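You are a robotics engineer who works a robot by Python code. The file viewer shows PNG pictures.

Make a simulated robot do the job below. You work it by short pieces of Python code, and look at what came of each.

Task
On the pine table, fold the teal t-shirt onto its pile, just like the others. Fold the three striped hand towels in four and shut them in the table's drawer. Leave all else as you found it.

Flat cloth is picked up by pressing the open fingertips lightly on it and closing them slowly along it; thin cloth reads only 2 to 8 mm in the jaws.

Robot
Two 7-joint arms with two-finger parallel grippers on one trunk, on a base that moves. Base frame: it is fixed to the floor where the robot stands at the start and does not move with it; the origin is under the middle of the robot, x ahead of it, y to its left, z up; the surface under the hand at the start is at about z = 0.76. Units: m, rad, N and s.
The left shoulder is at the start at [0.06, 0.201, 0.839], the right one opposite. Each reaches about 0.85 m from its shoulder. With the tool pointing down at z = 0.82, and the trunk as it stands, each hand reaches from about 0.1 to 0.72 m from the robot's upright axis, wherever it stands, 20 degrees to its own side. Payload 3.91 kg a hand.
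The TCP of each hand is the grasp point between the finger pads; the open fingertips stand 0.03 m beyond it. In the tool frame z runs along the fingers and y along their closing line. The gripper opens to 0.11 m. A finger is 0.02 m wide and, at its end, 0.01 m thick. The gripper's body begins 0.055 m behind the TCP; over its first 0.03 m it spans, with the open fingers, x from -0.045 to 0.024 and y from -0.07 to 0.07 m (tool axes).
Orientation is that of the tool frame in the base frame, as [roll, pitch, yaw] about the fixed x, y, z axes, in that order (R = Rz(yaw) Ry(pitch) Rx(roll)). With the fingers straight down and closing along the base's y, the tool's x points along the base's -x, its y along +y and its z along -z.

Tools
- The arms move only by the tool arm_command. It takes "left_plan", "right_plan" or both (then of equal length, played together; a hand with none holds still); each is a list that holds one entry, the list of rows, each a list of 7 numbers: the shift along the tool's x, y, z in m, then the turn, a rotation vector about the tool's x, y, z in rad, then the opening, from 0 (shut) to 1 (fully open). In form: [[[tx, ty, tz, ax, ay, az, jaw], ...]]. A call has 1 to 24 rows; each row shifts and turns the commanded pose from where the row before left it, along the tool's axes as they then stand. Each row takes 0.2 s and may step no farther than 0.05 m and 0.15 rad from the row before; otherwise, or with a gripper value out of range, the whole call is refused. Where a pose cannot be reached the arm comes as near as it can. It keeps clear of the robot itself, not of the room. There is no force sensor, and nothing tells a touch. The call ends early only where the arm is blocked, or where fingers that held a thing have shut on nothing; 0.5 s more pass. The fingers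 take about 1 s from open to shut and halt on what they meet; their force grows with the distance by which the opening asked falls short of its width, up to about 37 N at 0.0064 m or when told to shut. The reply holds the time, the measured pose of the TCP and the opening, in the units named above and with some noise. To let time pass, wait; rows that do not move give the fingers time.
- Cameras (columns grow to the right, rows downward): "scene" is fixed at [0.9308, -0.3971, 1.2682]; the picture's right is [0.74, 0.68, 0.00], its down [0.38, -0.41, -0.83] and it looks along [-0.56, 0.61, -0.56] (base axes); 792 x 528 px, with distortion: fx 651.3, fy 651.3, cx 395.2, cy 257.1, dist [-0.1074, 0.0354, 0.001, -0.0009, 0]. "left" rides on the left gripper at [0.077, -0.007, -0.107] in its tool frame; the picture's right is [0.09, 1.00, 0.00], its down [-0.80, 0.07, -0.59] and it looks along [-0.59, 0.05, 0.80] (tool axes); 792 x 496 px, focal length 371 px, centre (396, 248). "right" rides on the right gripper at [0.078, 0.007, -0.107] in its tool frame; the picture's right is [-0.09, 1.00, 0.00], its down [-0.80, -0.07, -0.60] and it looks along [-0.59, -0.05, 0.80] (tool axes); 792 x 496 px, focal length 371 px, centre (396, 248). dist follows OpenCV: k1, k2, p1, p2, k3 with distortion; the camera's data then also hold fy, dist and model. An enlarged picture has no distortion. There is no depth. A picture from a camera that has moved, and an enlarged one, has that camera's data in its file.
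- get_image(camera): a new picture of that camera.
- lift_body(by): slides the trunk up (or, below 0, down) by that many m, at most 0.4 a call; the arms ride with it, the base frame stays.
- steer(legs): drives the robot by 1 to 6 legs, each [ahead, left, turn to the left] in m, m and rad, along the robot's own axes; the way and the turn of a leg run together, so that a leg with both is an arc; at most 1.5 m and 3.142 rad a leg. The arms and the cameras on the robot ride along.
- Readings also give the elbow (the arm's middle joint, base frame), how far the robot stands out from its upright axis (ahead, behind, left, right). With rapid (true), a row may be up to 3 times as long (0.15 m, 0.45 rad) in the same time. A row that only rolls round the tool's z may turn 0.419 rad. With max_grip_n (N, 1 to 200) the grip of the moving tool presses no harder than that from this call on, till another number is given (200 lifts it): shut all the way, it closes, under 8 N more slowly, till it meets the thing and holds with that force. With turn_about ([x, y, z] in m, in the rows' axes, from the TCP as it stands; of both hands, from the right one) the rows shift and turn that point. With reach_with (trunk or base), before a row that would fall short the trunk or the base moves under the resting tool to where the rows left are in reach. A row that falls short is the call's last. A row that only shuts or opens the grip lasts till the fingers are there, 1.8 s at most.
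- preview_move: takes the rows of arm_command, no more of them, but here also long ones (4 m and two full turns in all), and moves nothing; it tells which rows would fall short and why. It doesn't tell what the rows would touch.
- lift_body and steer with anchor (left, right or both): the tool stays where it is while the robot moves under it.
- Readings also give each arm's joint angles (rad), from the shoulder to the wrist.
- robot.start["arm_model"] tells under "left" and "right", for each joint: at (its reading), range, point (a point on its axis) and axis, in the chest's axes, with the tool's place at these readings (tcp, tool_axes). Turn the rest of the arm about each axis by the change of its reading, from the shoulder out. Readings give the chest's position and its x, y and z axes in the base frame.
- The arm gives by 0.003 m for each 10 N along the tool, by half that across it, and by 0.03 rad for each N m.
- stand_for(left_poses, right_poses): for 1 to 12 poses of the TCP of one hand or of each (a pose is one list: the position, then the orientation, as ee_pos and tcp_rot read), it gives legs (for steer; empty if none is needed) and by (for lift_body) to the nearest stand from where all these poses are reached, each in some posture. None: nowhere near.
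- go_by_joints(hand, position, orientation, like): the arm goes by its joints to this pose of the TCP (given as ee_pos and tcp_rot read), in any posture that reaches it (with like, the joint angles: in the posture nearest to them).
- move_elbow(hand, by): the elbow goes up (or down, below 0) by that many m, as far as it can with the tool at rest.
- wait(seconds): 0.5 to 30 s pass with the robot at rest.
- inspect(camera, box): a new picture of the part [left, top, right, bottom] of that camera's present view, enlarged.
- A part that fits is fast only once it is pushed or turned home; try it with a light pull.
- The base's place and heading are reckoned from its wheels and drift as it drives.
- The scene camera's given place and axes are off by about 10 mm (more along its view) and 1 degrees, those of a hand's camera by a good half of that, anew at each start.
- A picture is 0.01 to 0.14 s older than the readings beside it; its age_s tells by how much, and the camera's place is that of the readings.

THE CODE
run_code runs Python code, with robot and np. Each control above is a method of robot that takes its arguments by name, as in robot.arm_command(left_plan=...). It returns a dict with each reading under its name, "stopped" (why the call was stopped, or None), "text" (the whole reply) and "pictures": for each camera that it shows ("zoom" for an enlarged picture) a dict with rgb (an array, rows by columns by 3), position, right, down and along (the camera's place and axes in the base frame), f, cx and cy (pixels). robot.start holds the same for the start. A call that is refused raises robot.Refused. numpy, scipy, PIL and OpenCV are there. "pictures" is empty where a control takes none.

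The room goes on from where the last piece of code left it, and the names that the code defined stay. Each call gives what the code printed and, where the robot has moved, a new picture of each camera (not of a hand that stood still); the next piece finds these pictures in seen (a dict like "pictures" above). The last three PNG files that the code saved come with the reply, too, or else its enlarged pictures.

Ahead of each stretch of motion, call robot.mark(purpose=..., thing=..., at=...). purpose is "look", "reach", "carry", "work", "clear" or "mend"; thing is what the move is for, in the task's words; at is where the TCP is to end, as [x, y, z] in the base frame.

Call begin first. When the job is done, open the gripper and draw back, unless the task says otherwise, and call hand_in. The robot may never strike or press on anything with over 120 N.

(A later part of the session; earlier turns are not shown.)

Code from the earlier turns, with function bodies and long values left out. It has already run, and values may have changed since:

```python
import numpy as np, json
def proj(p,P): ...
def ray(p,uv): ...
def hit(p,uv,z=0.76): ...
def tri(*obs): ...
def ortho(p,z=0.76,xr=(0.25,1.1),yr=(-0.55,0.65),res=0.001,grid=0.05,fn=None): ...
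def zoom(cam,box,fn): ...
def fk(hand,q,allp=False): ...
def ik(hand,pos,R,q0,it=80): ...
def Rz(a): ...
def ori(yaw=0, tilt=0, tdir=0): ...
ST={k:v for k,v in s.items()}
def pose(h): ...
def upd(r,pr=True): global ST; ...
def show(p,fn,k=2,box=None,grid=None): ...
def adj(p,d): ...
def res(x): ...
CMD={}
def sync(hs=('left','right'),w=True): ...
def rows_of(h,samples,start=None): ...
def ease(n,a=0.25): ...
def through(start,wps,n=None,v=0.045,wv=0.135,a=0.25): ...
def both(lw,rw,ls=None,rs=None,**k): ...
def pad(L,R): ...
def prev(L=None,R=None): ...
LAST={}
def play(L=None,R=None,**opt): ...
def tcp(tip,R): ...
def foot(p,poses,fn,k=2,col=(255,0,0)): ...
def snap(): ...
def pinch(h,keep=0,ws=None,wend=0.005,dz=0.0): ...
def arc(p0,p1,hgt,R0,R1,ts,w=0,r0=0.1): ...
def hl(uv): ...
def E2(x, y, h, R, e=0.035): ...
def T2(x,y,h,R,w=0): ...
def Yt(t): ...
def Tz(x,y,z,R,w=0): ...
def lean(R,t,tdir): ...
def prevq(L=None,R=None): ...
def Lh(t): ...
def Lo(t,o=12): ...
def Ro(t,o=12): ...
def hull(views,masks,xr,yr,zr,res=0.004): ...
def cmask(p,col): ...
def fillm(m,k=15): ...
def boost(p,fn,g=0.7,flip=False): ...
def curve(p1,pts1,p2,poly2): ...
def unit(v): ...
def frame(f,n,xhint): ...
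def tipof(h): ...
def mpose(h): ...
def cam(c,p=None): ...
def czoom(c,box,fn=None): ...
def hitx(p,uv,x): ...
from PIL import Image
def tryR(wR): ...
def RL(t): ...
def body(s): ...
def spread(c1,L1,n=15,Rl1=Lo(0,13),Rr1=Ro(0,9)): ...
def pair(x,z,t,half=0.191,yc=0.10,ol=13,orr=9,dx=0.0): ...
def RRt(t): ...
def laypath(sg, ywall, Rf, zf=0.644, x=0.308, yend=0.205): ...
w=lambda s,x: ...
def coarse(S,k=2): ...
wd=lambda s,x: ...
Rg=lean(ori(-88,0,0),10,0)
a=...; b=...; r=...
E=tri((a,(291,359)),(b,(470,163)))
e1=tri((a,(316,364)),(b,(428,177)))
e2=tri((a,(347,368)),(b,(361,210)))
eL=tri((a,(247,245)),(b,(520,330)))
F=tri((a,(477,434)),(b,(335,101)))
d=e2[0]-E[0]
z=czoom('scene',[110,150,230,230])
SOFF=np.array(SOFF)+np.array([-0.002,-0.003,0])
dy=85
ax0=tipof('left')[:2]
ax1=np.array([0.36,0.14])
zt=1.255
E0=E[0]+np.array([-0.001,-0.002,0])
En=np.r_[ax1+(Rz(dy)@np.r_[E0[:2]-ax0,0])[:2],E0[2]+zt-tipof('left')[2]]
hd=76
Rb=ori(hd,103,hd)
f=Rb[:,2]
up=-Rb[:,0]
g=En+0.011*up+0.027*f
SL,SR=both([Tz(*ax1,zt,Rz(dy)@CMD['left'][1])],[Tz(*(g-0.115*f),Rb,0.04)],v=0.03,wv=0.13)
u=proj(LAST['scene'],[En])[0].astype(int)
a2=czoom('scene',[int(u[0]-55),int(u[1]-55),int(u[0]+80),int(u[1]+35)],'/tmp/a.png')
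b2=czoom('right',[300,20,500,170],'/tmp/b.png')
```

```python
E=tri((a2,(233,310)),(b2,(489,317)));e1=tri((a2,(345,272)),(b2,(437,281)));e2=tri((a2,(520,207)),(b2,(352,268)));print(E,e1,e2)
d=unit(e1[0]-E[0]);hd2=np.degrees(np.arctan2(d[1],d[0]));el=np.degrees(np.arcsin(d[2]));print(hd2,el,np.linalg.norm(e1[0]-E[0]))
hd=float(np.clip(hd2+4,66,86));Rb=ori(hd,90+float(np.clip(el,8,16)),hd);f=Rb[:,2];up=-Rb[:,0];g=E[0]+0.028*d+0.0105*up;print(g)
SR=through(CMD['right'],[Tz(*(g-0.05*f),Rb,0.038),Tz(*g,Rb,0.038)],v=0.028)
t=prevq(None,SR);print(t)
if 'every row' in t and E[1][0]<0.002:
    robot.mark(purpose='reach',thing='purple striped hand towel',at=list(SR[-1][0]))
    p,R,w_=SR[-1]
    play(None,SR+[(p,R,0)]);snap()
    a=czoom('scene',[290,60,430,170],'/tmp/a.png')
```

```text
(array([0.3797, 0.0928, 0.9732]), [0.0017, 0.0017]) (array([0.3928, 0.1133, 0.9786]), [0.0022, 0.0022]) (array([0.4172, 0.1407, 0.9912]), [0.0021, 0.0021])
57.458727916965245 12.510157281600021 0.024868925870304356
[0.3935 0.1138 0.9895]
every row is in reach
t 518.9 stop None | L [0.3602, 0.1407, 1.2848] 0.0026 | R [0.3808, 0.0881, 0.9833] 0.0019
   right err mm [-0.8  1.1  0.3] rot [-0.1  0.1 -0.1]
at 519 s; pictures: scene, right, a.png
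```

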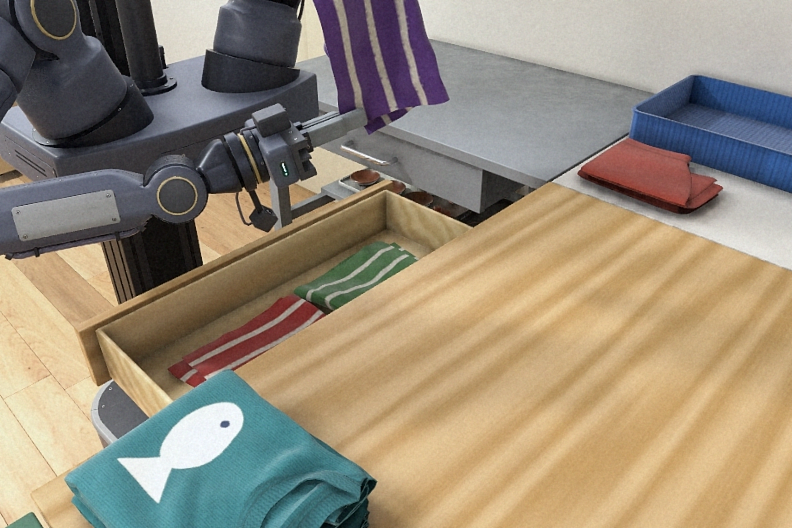

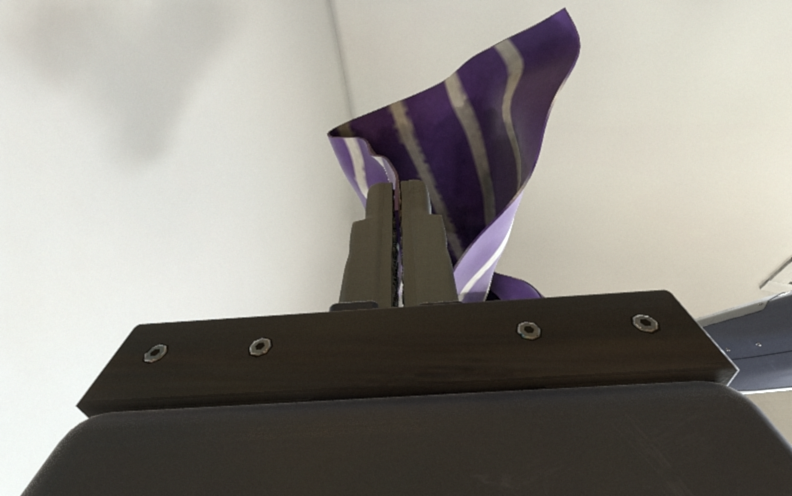

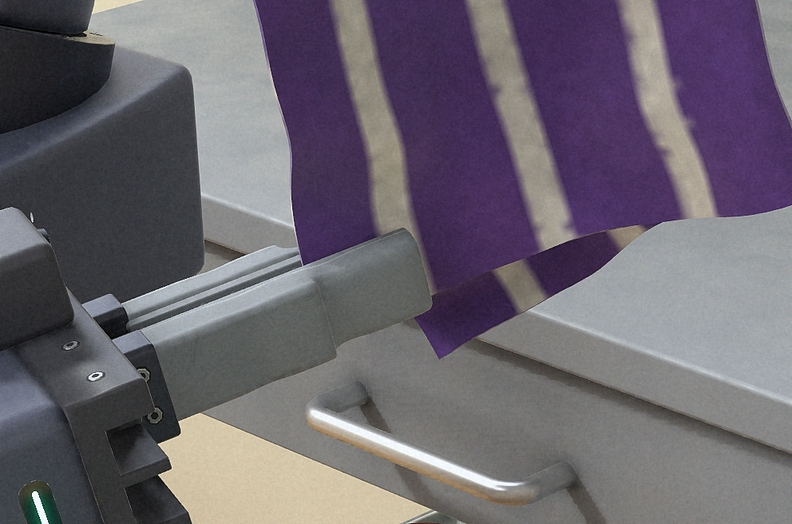

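```python
SR=through(CMD['right'],[Tz(0.395,0.045,1.08,ori(80,75,80)),Tz(0.40,0.02,1.20,ori(90,36,90)),Tz(0.40,0.02,1.28,ori(90,3,90))],wv=0.14)
n1=len(SR)-3
SL=through(CMD['left'],[Tz(0.375,0.19,1.24,ori(-42,3,-90)),Tz(0.39,0.24,1.205,ori(-78,12,-90))],n=n1)
for i in (n1-2,n1-1): SL[i]=(SL[i][0],SL[i][1],0.04)
SL2=through(SL[-1],[Tz(0.395,0.285,1.14,ori(-88,32,-90),0.06),Tz(0.40,0.30,1.0,ori(-90,70,-90),0.06)],wv=0.14)
for i in range(0,n1): print(round(np.linalg.norm((SL[i][0]+0.03*SL[i][1][:,2])-(SR[i][0]+0.03*SR[i][1][:,2])),3),end='; ')
SL=SL+[SL[-1]]+SL2
rl=np.array(rows_of('left',SL));rr=np.array(rows_of('right',SR))
print([round(np.linalg.norm(r[:,k:k+3],axis=1).max(),3) for r in(rl,rr) for k in(0,3)])
t=prevq(SL[:24],SR);print(len(SR),len(SL),t)
if 'every row' in t:
    robot.mark(purpose='work',thing='purple striped hand towel',at=list(SR[-1][0]))
    play(SL,SR);robot.wait(seconds=3);snap()
    a=czoom('scene',[220,0,420,300],'/tmp/a.png');b=czoom('left',[270,0,530,320],'/tmp/b.png');c=czoom('right',[290,0,510,200],'/tmp/c.png')
```

```text
0.261; 0.249; 0.235; 0.223; 0.211; 0.202; 0.196; 0.195; 0.2; 0.209; 0.219; 0.227; [np.float64(0.033), np.float64(0.136), np.float64(0.032), np.float64(0.141)]
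15 22 every row is in reach
t 524.5 stop None | L [0.3999, 0.3297, 1.0097] 0.0598 | R [0.3996, 0.02, 1.3095] 0.0019
   left err mm [-0.1  1.5 -0.6] rot [-0.1  0.1 -0. ]
   right err mm [-0.4  1.6 -0.5] rot [-0.2 -0.1 -0.1]
at 530 s; pictures: scene, right, left, a.png, b.png, c.png
```

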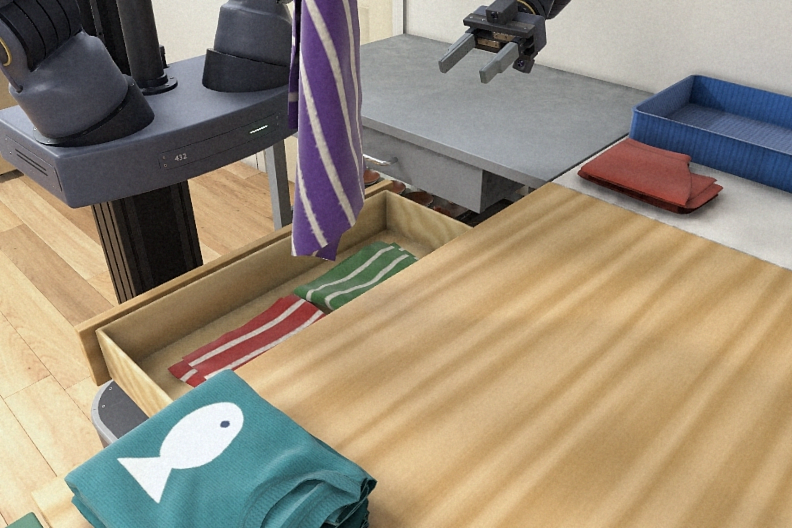

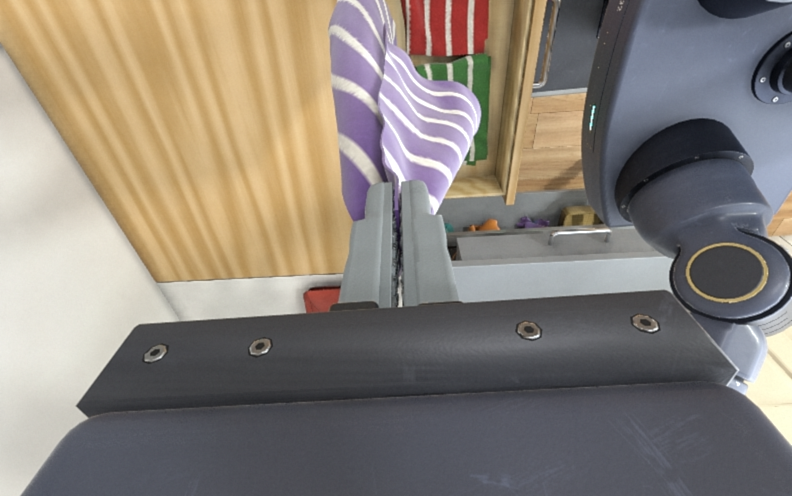

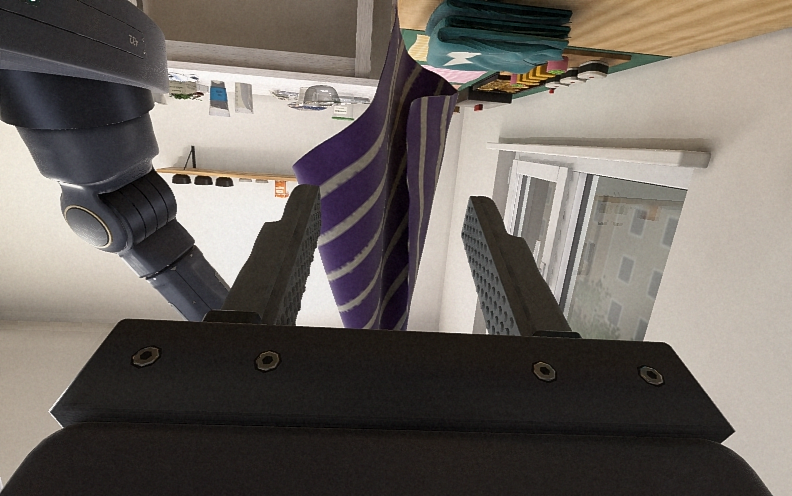

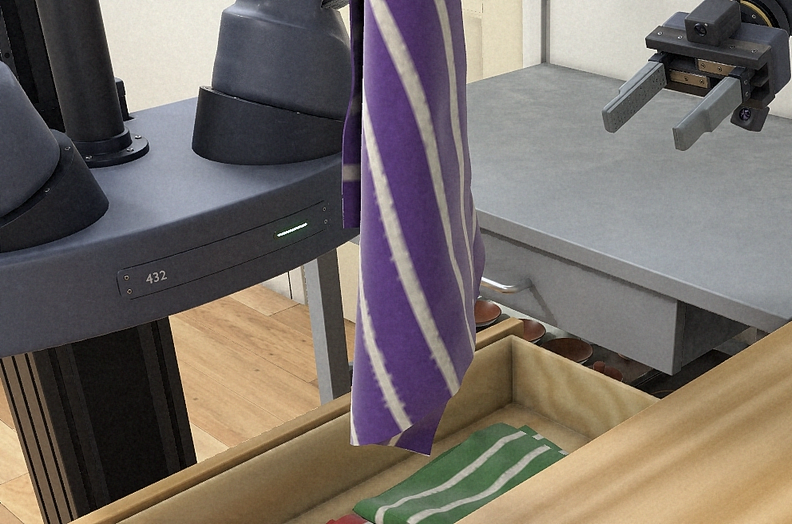

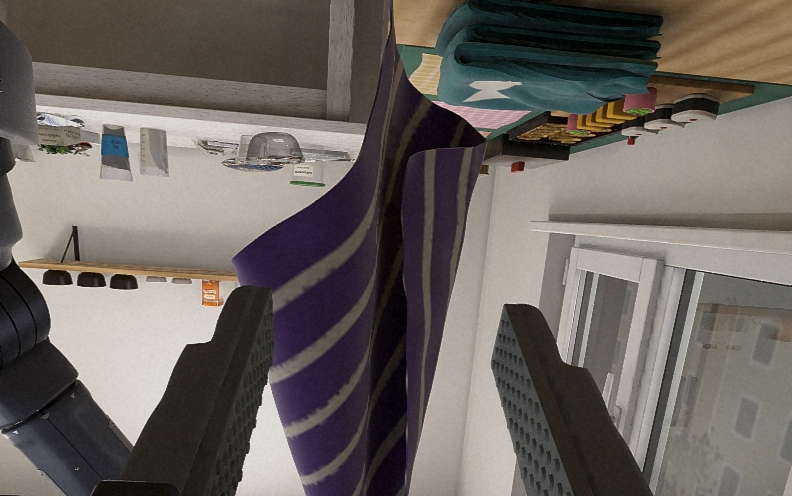

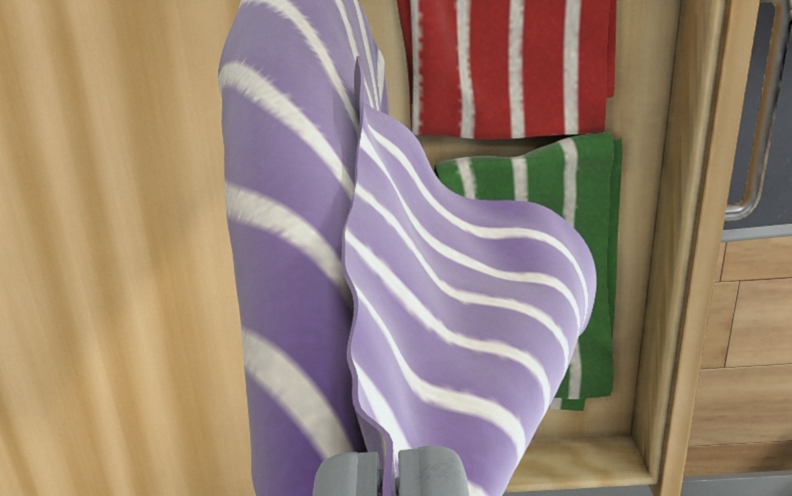

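```python
b2=czoom('left',[385,70,485,133]);im=b2['rgb'].astype(np.float32)/255
Image.fromarray((np.clip(im*1.8,0,1)**0.8*255).astype(np.uint8)).save('/tmp/b.png');a2=czoom('scene',[300,140,400,240],'/tmp/a.png')
for z in (0.92,0.93,0.94):print(np.round(hit(b,(410,156),z),3),np.round(hit(b,(485,140),z-0.01),3))
print(tri((a,(474,355)),(b,(485,140))),tri((a,(484,262)),(b,(468,215))))
print({k:v for k,v in ST.items() if 'allow' in k})
```

```text
[ 0.427 -0.07   0.92 ] [ 0.478 -0.011  0.91 ]
[0.42  0.031 0.93 ] [0.464 0.064 0.92 ]
[0.413 0.132 0.94 ] [0.45  0.138 0.93 ]
(array([0.4639, 0.0435, 0.9213]), [0.0057, 0.0057]) (array([0.4533, 0.0661, 0.9727]), [0.0085, 0.0085])
{"left joints allow a turn about the tool's z of": [2.094, -5.585], "right joints allow a turn about the tool's z of": [4.014, -2.094]}
at 530 s; pictures: b.png, a.png
```

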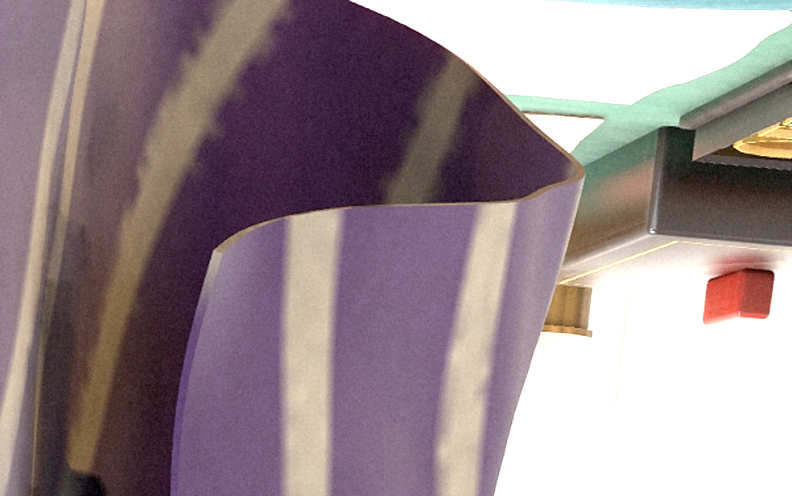

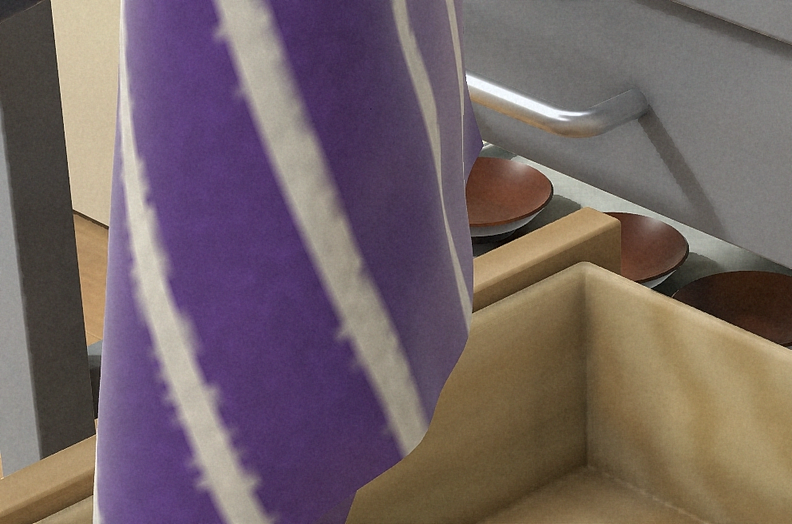

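```python
Q=curve(a2,[(483,145)],b2,[(218,250),(260,228),(315,210),(400,203),(500,201),(540,190),(583,175)])
for z in (0.930,0.934,0.938):
    G=hit(b2,(218,250),z);out=[G]
    for uv,L in(((315,210),0.027),((497,201),0.040)):
        o,d=ray(b2,uv);t0=np.dot(out[-1]-o,d);h=np.linalg.norm(o+t0*d-out[-1]);out.append(o+(t0+np.sqrt(max(L*L-h*h,0)))*d)
    print(np.round(out,3).tolist())
```

```text
(483, 145) (array([0.4189, 0.0879, 0.9372]), [0.001, 0.001]) [218. 250.]
[[0.424, 0.023, 0.93], [0.439, 0.002, 0.921], [0.47, -0.023, 0.915]]
[[0.421, 0.064, 0.934], [0.435, 0.042, 0.926], [0.464, 0.015, 0.92]]
[[0.418, 0.105, 0.938], [0.431, 0.082, 0.93], [0.457, 0.053, 0.924]]
at 530 s; pictures: none, as the robot has not moved
```

```python
print('lobe',tri((b,(234,260)),(c,(596,285))))
dy=-18;ax0=np.array([0.40,0.021]);ax1=np.array([0.385,0.02])
G0=Q[0];Gn=np.r_[ax1+(Rz(dy)@np.r_[G0[:2]-ax0,0])[:2],G0[2]];hd=-86
Rb=ori(hd,80,hd);f=Rb[:,2];up=-Rb[:,0];g=Gn+0.011*up+0.027*f
SL,SR=both([Tz(*(g-0.11*f),Rb,0.036)],[Tz(*ax1,1.28,Rz(dy)@CMD['right'][1])],v=0.025,wv=0.08)
print(Gn,len(SR),prevq(SL+through(SL[-1],[Tz(*g,Rb,0.036)]),SR))
robot.mark(purpose='reach',thing='purple striped hand towel',at=list(SL[-1][0]))
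play(SL,SR);robot.wait(seconds=2);snap()
u=proj(LAST['scene'],[Gn])[0].astype(int);a2=czoom('scene',[int(u[0]-55),int(u[1]-45),int(u[0]+65),int(u[1]+35)],'/tmp/a.png');b2=czoom('left',[320,20,500,170]);im=b2['rgb'].astype(np.float32)/255
Image.fromarray((np.clip(im*1.6,0,1)**0.8*255).astype(np.uint8)).save('/tmp/b.png')
```

```text
lobe (array([0.3138, 0.089 , 1.0038]), [0.0001, 0.0001])
[0.4237 0.0778 0.9372] 7 every row is in reach
t 532.1 stop None | L [0.4165, 0.1861, 0.9676] 0.0377 | R [0.3844, 0.02, 1.3094] 0.0019
   left err mm [ 0.5 -0.8 -0. ] rot [-0.2  0.2  0. ]
   right err mm [-0.1  1.5 -0.6] rot [-0.2  0.1  0.2]
at 534 s; pictures: scene, right, left, a.png, b.png
```

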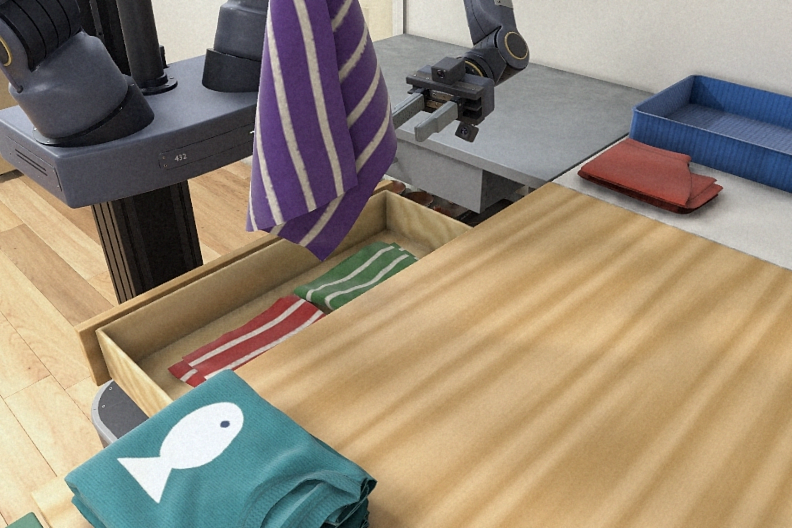

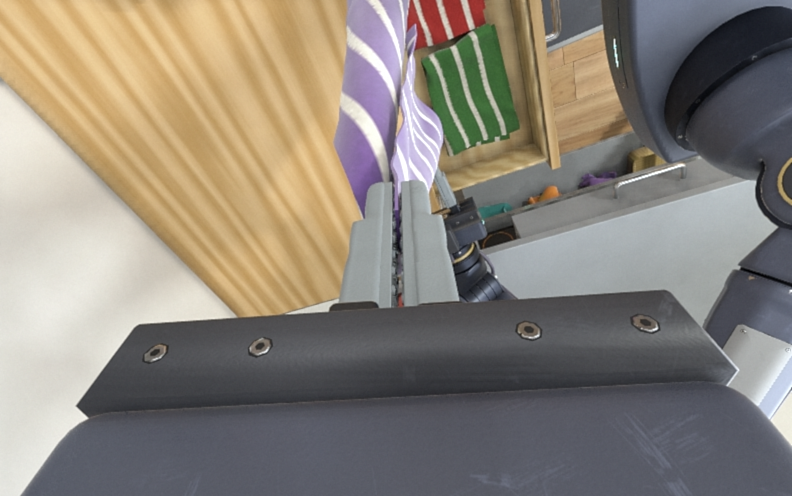

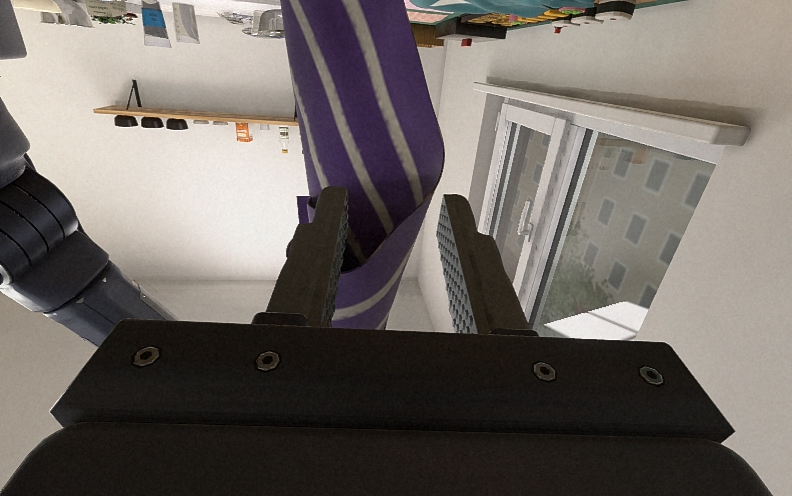

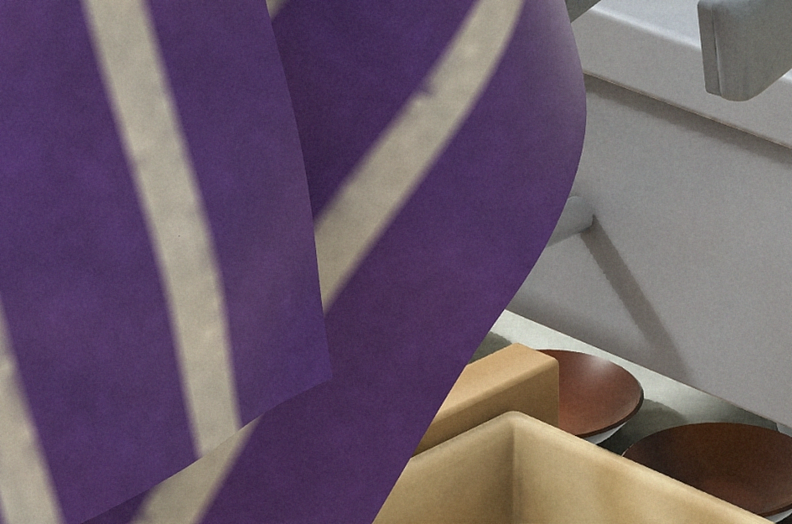

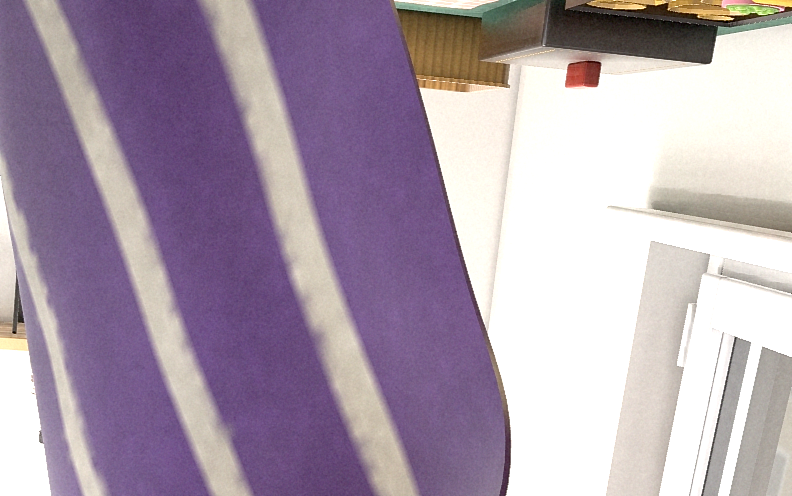

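```python
S0=LAST['scene']['rgb'].astype(float)
robot.wait(seconds=1.3);snap();print(np.abs(LAST['scene']['rgb'].astype(float)-S0)[0:270,230:420].mean())
a=czoom('scene',[220,0,420,280],'/tmp/a.png');b=czoom('left',[250,0,500,330],'/tmp/b.png');c=czoom('right',[300,0,490,220],'/tmp/c.png')
```

```text
15.522923976608187
at 538 s; pictures: scene, a.png, b.png, c.png
```

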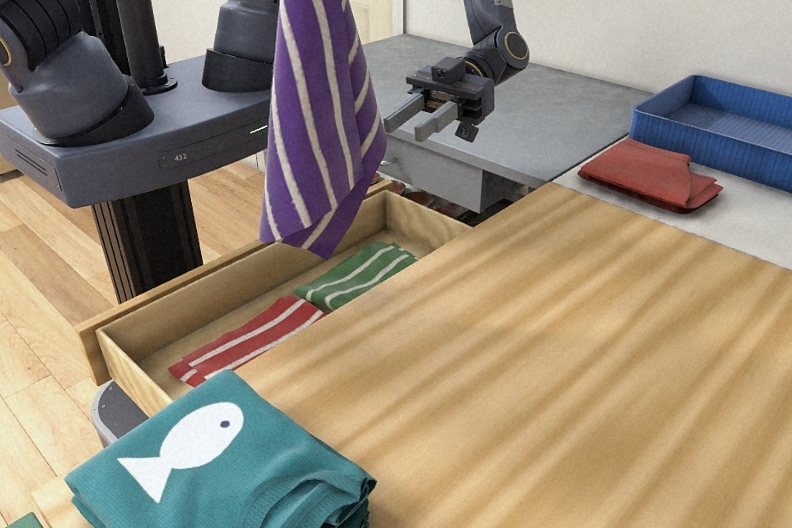

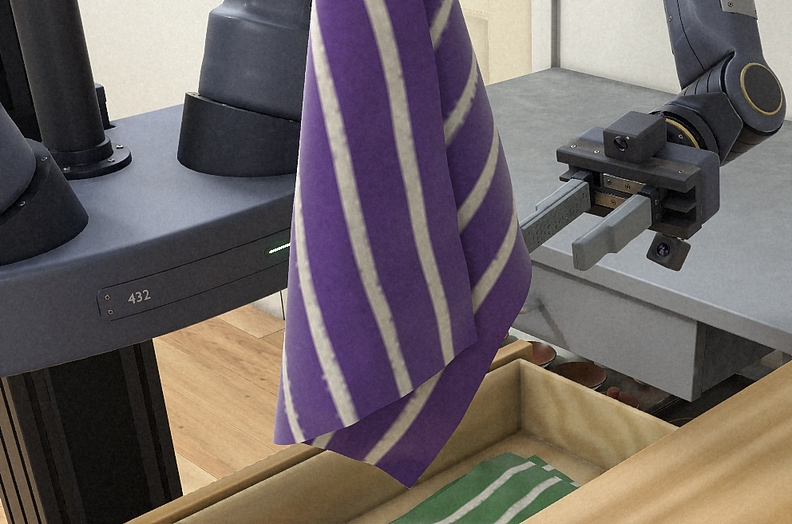

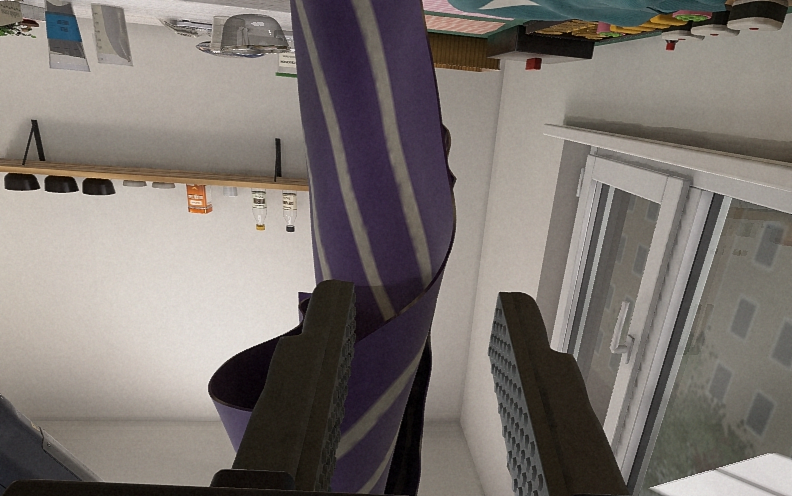

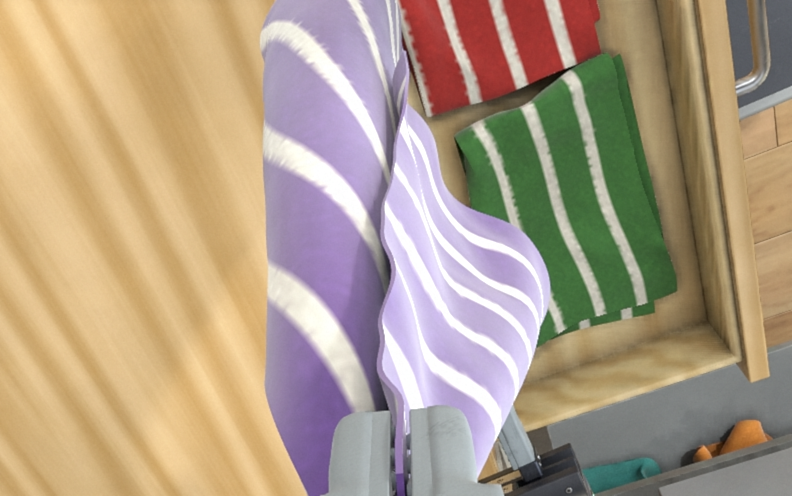

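```python
ims=[]
for i in range(4):
    S0=LAST['scene']['rgb'].astype(float)
    robot.wait(seconds=1.1);LAST['scene']=cam('scene');print(round(np.abs(LAST['scene']['rgb'].astype(float)-S0)[0:270,230:420].mean(),1));ims.append(LAST['scene']['rgb'][0:280,220:440])
Image.fromarray(np.hstack(ims)).save('/tmp/s.png');snap()
b=czoom('left',[250,0,500,330],'/tmp/b.png');a=czoom('scene',[220,0,420,280],'/tmp/a.png')
```

```text
27.3
4.9
11.7
15.9
at 543 s; pictures: scene, s.png, b.png, a.png
```

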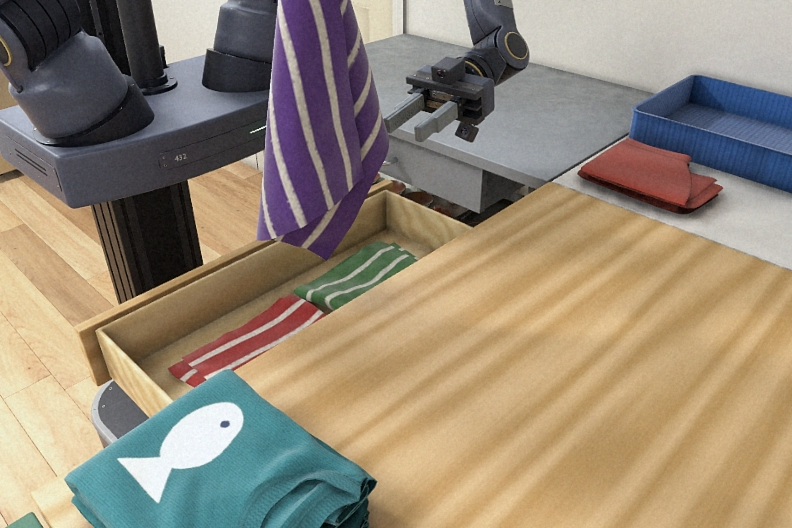

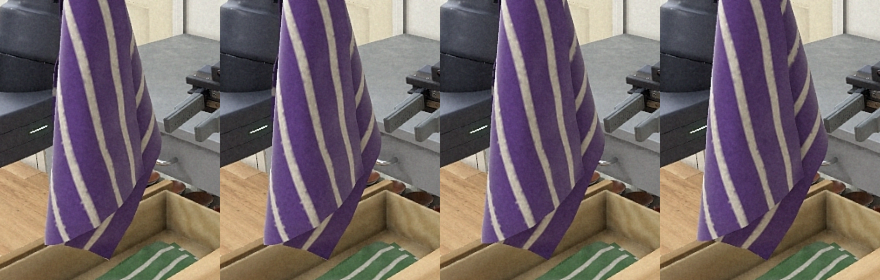

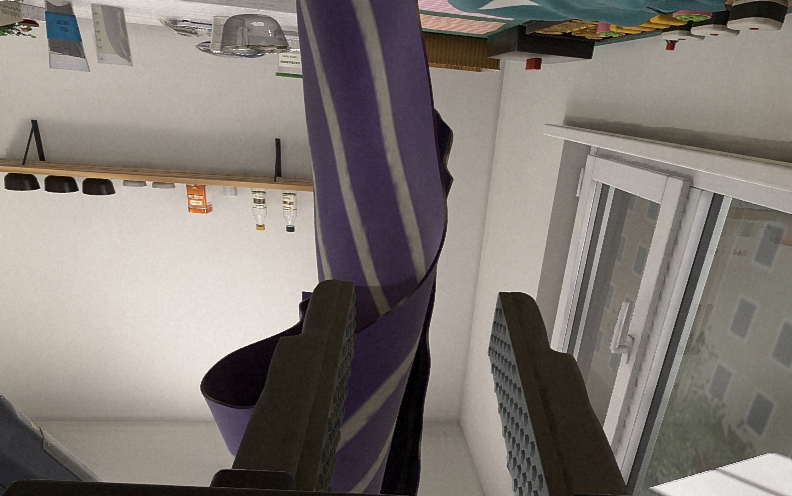

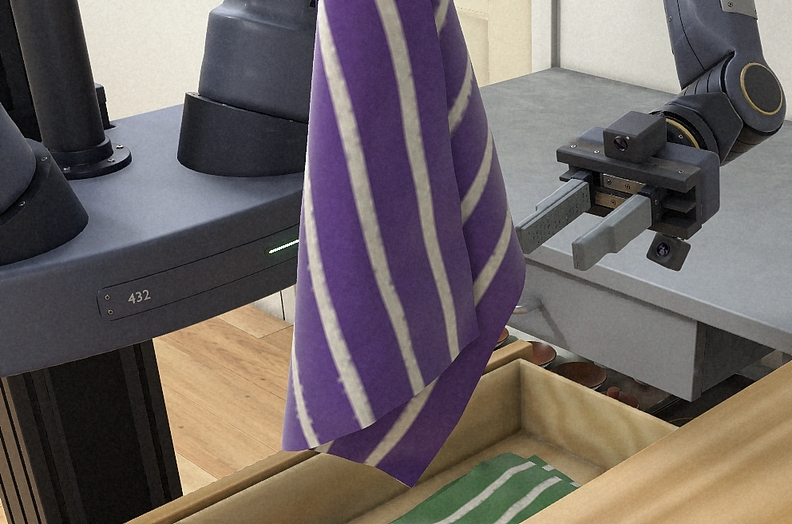

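```python
robot.wait(seconds=10);ims=[]
for i in range(3):
    S0=LAST['scene']['rgb'].astype(float)
    if i:robot.wait(seconds=0.5)
    LAST['scene']=cam('scene');print(round(np.abs(LAST['scene']['rgb'].astype(float)-S0)[0:270,230:420].mean(),1))
snap()
b=czoom('left',[330,20,500,260]);im=b['rgb'].astype(np.float32)/255
Image.fromarray((np.clip(im*1.8,0,1)**0.75*255).astype(np.uint8)).save('/tmp/b.png');a=czoom('scene',[240,100,420,270],'/tmp/a.png')
```

```text
6.3
3.8
3.9
at 554 s; pictures: scene, b.png, a.png
```

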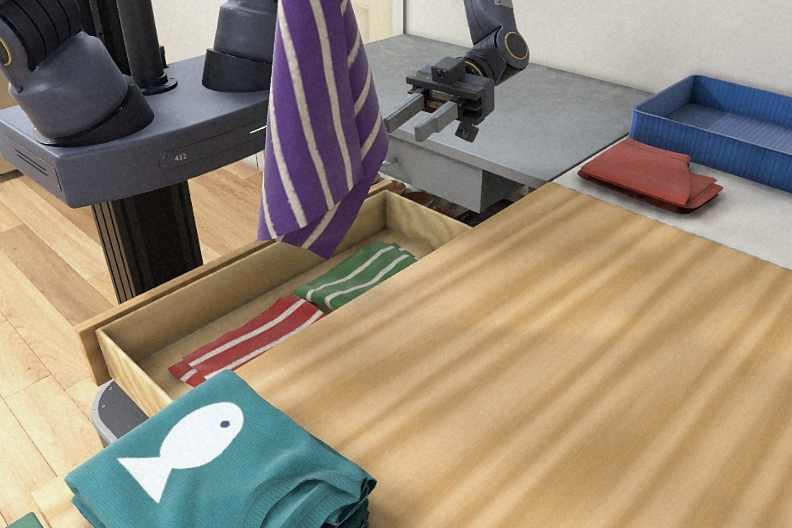

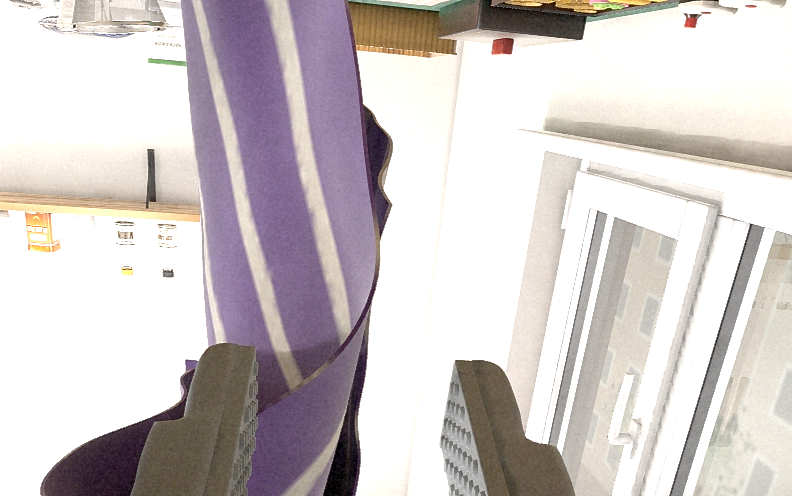

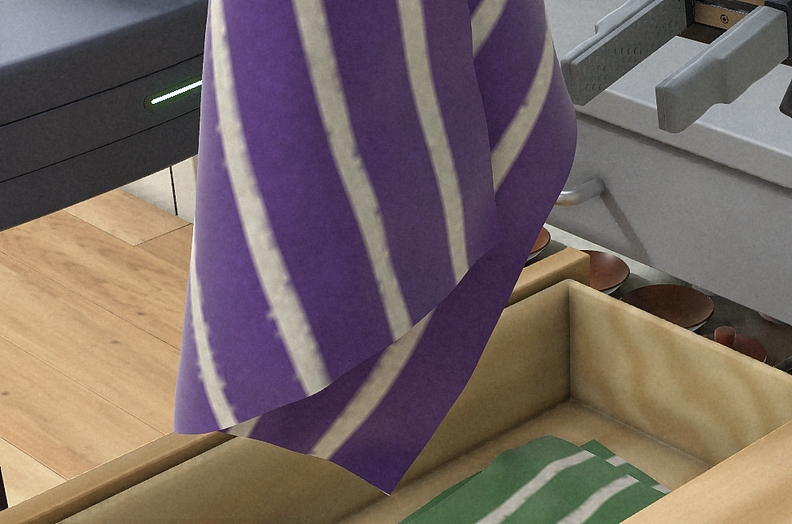

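```python
G=tri((a,(497,243)),(b,(391,204)));print('G',G)
print('flap bottom');Fb=curve(a,[(461,279),(402,336),(318,393)],b,[(391,204),(382,182),(392,145),(380,125),(363,103)])
print('inner edge');Ie=curve(a,[(576,135),(560,195),(530,255),(500,320),(470,385)],b,[(290,392),(340,352),(372,295),(380,255),(372,200),(365,130),(358,60),(348,0)])
print('long edge');Le=curve(a,[(492,160),(478,70),(468,5)],b,[(391,204),(381,235),(372,300),(366,350),(359,430),(356,495)])
```

```text
G (array([0.4357, 0.0643, 0.9378]), [0.0006, 0.0006])
flap bottom
(461, 279) (array([0.436 , 0.0447, 0.9309]), [0.0001, 0.0001]) [384. 174.]
(402, 336) (array([0.4421, 0.0092, 0.9233]), [0.0, 0.0]) [390. 142.]
(318, 393) (array([ 0.436 , -0.0263,  0.9127]), [0.0002, 0.0002]) [365. 105.]
inner edge
(576, 135) (array([0.4209, 0.1228, 0.9592]), [0.0001, 0.0001]) [352. 330.]
(560, 195) (array([0.4274, 0.1066, 0.9411]), [0.0001, 0.0001]) [378. 242.]
(530, 255) (array([0.4239, 0.0927, 0.9191]), [0.0001, 0.0001]) [366. 140.]
(500, 320) (array([0.4195, 0.0793, 0.8939]), [0.0, 0.0]) [352.  25.]
(470, 385) (array([0.424 , 0.0534, 0.8822]), [0.0056, 0.0056]) [348.   0.]
long edge
(492, 160) (array([0.4327, 0.066 , 0.9704]), [0.0001, 0.0001]) [370. 316.]
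(478, 70) (array([0.4334, 0.0603, 1.0068]), [0.0002, 0.0002]) [360. 416.]
(468, 5) (array([0.4349, 0.0554, 1.0323]), [0.0002, 0.0002]) [357. 477.]
at 554 s; pictures: none, as the robot has not moved
```

```python
St=curve(a,[(525,110),(498,170),(420,325)],b,[(343,335),(322,240),(303,150),(290,70),(279,0)])
hd=-110;Rb=ori(hd,77,hd);f=Rb[:,2];up=-Rb[:,0];nrm=Rb[:,1]*np.sign(Rb[0,1])
gG=G[0]+0.0105*up+0.0045*nrm   # axis point abreast of the corner
SL=through(CMD['left'],[Tz(*(gG-0.065*f),Rb,0.024),Tz(*(gG-0.03*f),Rb,0.022)],v=0.025,wv=0.1)
print(len(SL),prevq(SL+through(SL[-1],[Tz(*(gG+0.027*f),Rb,0.022)])))
robot.mark(purpose='reach',thing='purple striped hand towel',at=list(SL[-1][0]))
play(SL);snap()
b=czoom('left',[320,90,480,240]);im=b['rgb'].astype(np.float32)/255
Image.fromarray((np.clip(im*1.8,0,1)**0.75*255).astype(np.uint8)).save('/tmp/b.png');a=czoom('scene',[310,120,440,215],'/tmp/a.png')
```

```text
(525, 110) (array([0.4204, 0.096 , 0.9727]), [0.0044, 0.0044]) [343. 335.]
(498, 170) (array([0.4187, 0.0821, 0.9572]), [0.0002, 0.0002]) [331. 283.]
(420, 325) (array([0.4035, 0.0513, 0.897 ]), [0.0, 0.0]) [285.  39.]
7 every row is in reach
t 556.2 stop None | L [0.4593, 0.1142, 0.9611] 0.0238 | R [0.3843, 0.0194, 1.3094] 0.0019
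   left err mm [ 0.2 -1.3 -0.4] rot [-0.1  0.  -0.2]
at 556 s; pictures: scene, left, b.png, a.png
```

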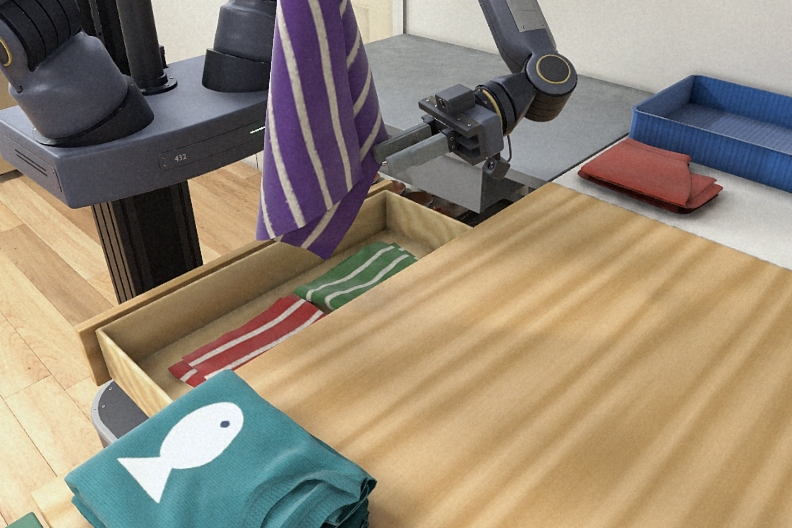

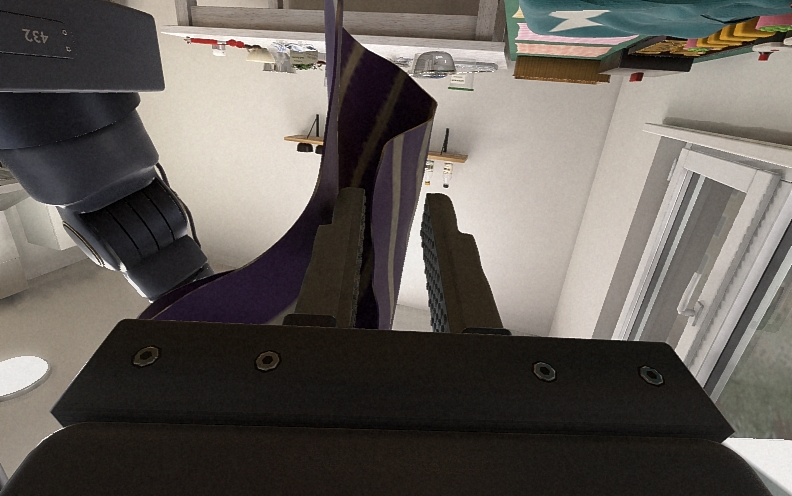

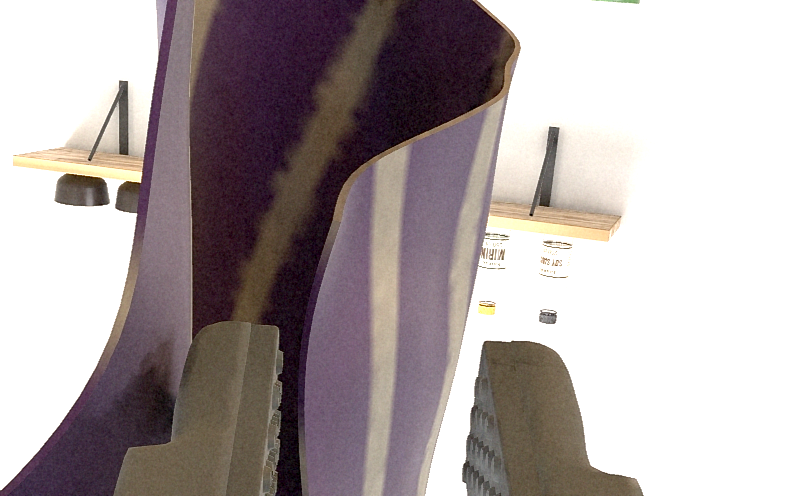

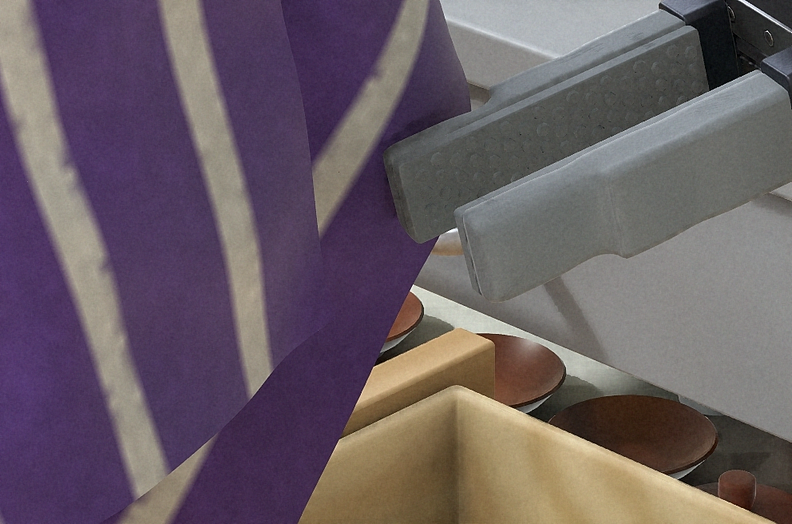

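```python
G=tri((a,(323,330)),(b,(341,200)));print(G)
Le=curve(a,[(320,260),(312,180),(300,90)],b,[(341,200),(325,255),(310,320),(302,390),(305,495)])
s1=tri((a,(260,383)),(b,(393,150)));print(s1)
p,R=pose('left')
for X in [G[0],*Le,s1[0]]:print(np.round(R.T@(X-p)-np.array([0,0,0.03]),4))
print(R[:,1])
```

```text
(array([0.4342, 0.064 , 0.9351]), [0.0007, 0.0007])
(320, 260) (array([0.4319, 0.0661, 0.9504]), [0.0001, 0.0001]) [312. 313.]
(312, 180) (array([0.4315, 0.0652, 0.9686]), [0.0, 0.0]) [303. 433.]
(300, 90) (array([0.4302, 0.0626, 0.9841]), [0.0043, 0.0043]) [305. 495.]
(array([0.435 , 0.0449, 0.93  ]), [0.0008, 0.0008])
[ 0.0129 -0.0062  0.0301]
[-0.0017 -0.009   0.0256]
[-0.0197 -0.0092  0.0225]
[-0.0354 -0.0094  0.0218]
[0.014  0.0012 0.0485]
[ 0.9383 -0.3459 -0.0001]
at 556 s; pictures: none, as the robot has not moved
```

```python
p,R,_=CMD['left']
SL=[(p+R@np.array([0.001,-0.003,0.010]),R,0.024),(p+R@np.array([0.002,-0.0035,0.026]),R,0.024),(p+R@np.array([0.002,-0.003,0.043]),R,0.024),(p+R@np.array([0.002,-0.002,0.054]),R,0.024)]
SL.append((SL[-1][0],R,0))
robot.mark(purpose='reach',thing='purple striped hand towel',at=list(SL[-1][0]))
play(SL);snap();a=czoom('scene',[310,120,440,215],'/tmp/a.png')
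```

```text
t 558.3 stop None | L [0.4393, 0.0661, 0.9478] 0.0019 | R [0.3843, 0.0195, 1.3094] 0.0019
   left err mm [-0.1 -1.1  0.4] rot [-0.1  0.  -0.1]
at 558 s; pictures: scene, left, a.png
```

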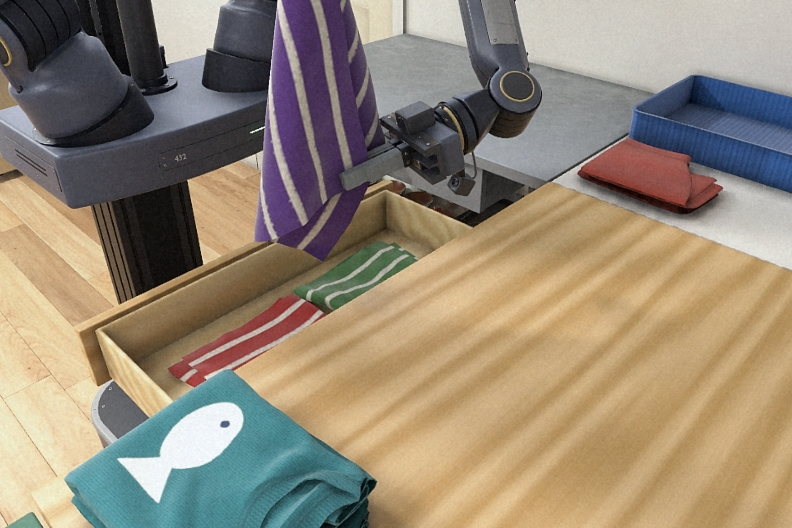

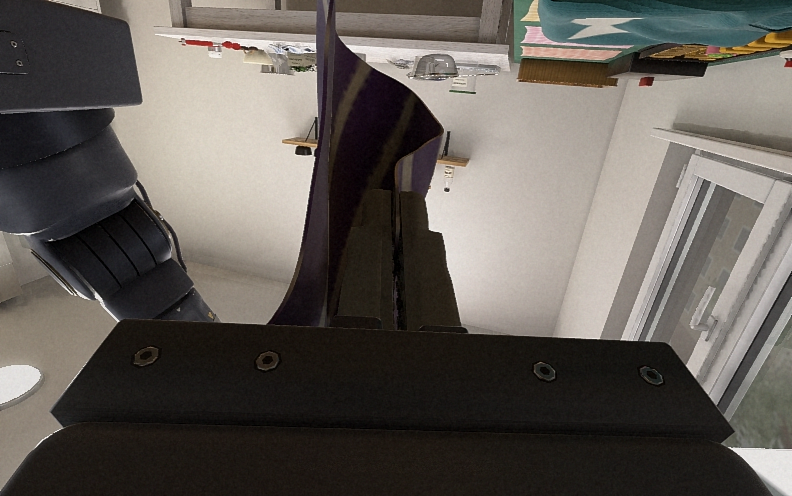

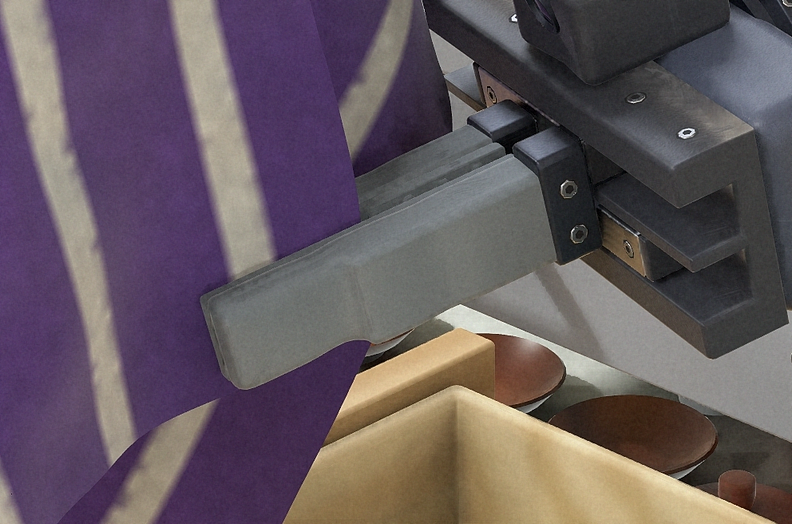

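```python
import inspect as _i
snap()
print(CMD)
for k in LAST: print(k, LAST[k]['rgb'].shape)
Image.fromarray(LAST['scene']['rgb']).save('s.png')
Image.fromarray(LAST['left']['rgb']).save('l.png')
Image.fromarray(LAST['right']['rgb']).save('r.png')
```

```text
{'left': (array([0.4394, 0.0672, 0.9474]), array([[ 0.0769,  0.9397, -0.3333],
       [ 0.2114, -0.342 , -0.9156],
       [-0.9744, -0.    , -0.225 ]]), 0), 'right': (array([0.3845, 0.0185, 1.31  ]), array([[-0.3086, -0.9511,  0.0162],
       [-0.9498,  0.309 ,  0.0498],
       [-0.0523,  0.    , -0.9986]]), 0.0)}
scene (528, 792, 3)
left (496, 792, 3)
right (496, 792, 3)
at 558 s; pictures: s.png, l.png, r.png
```

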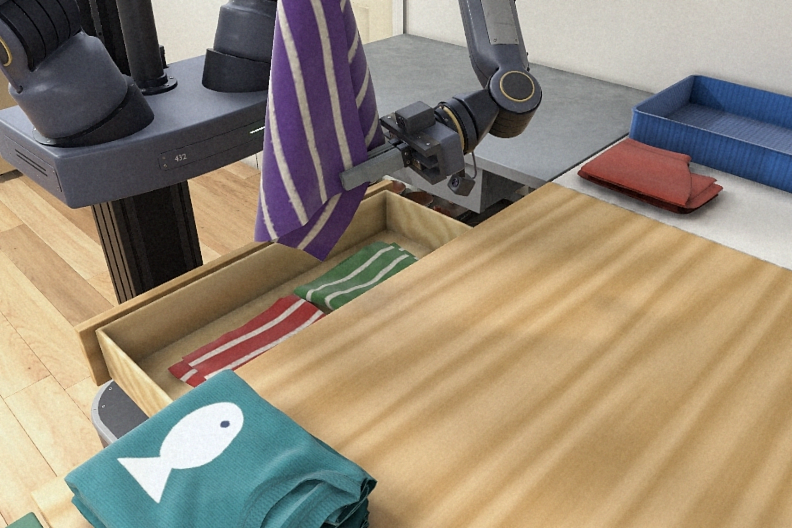

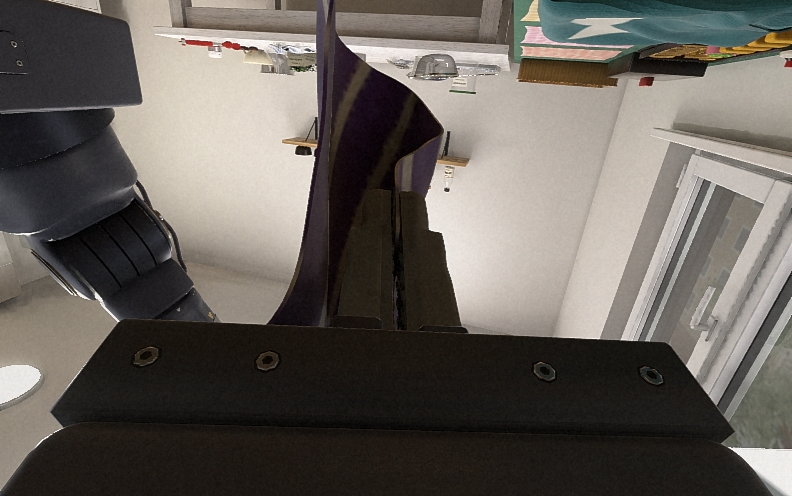

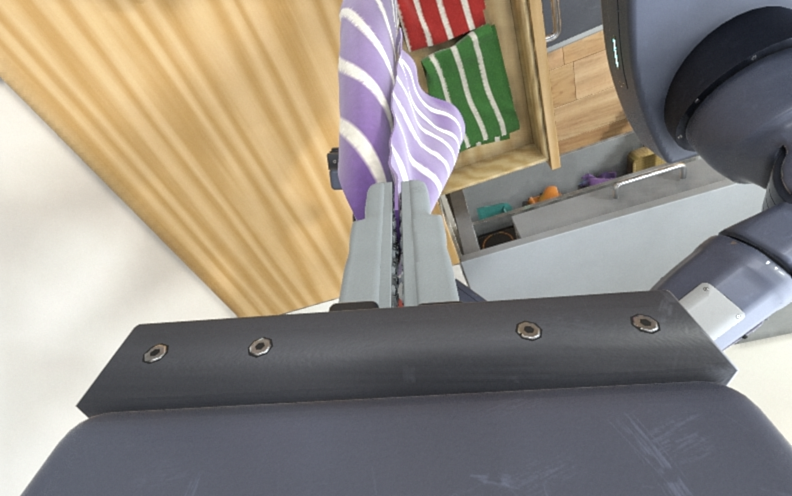

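```python
SL,SR=spread([0.385,0.10,1.07],0.364)
print(prevq(SL,SR))
print(tipof('left'),tipof('right'),ST['left_gripper_width'],ST['right_gripper_width'])
```

```text
[np.float64(0.024), np.float64(0.087), np.float64(0.025), np.float64(0.025)]
every row is in reach
[0.4294 0.0397 0.9406] [0.385 0.02  1.28 ] 0.0019 0.0019
at 558 s; pictures: scene
```

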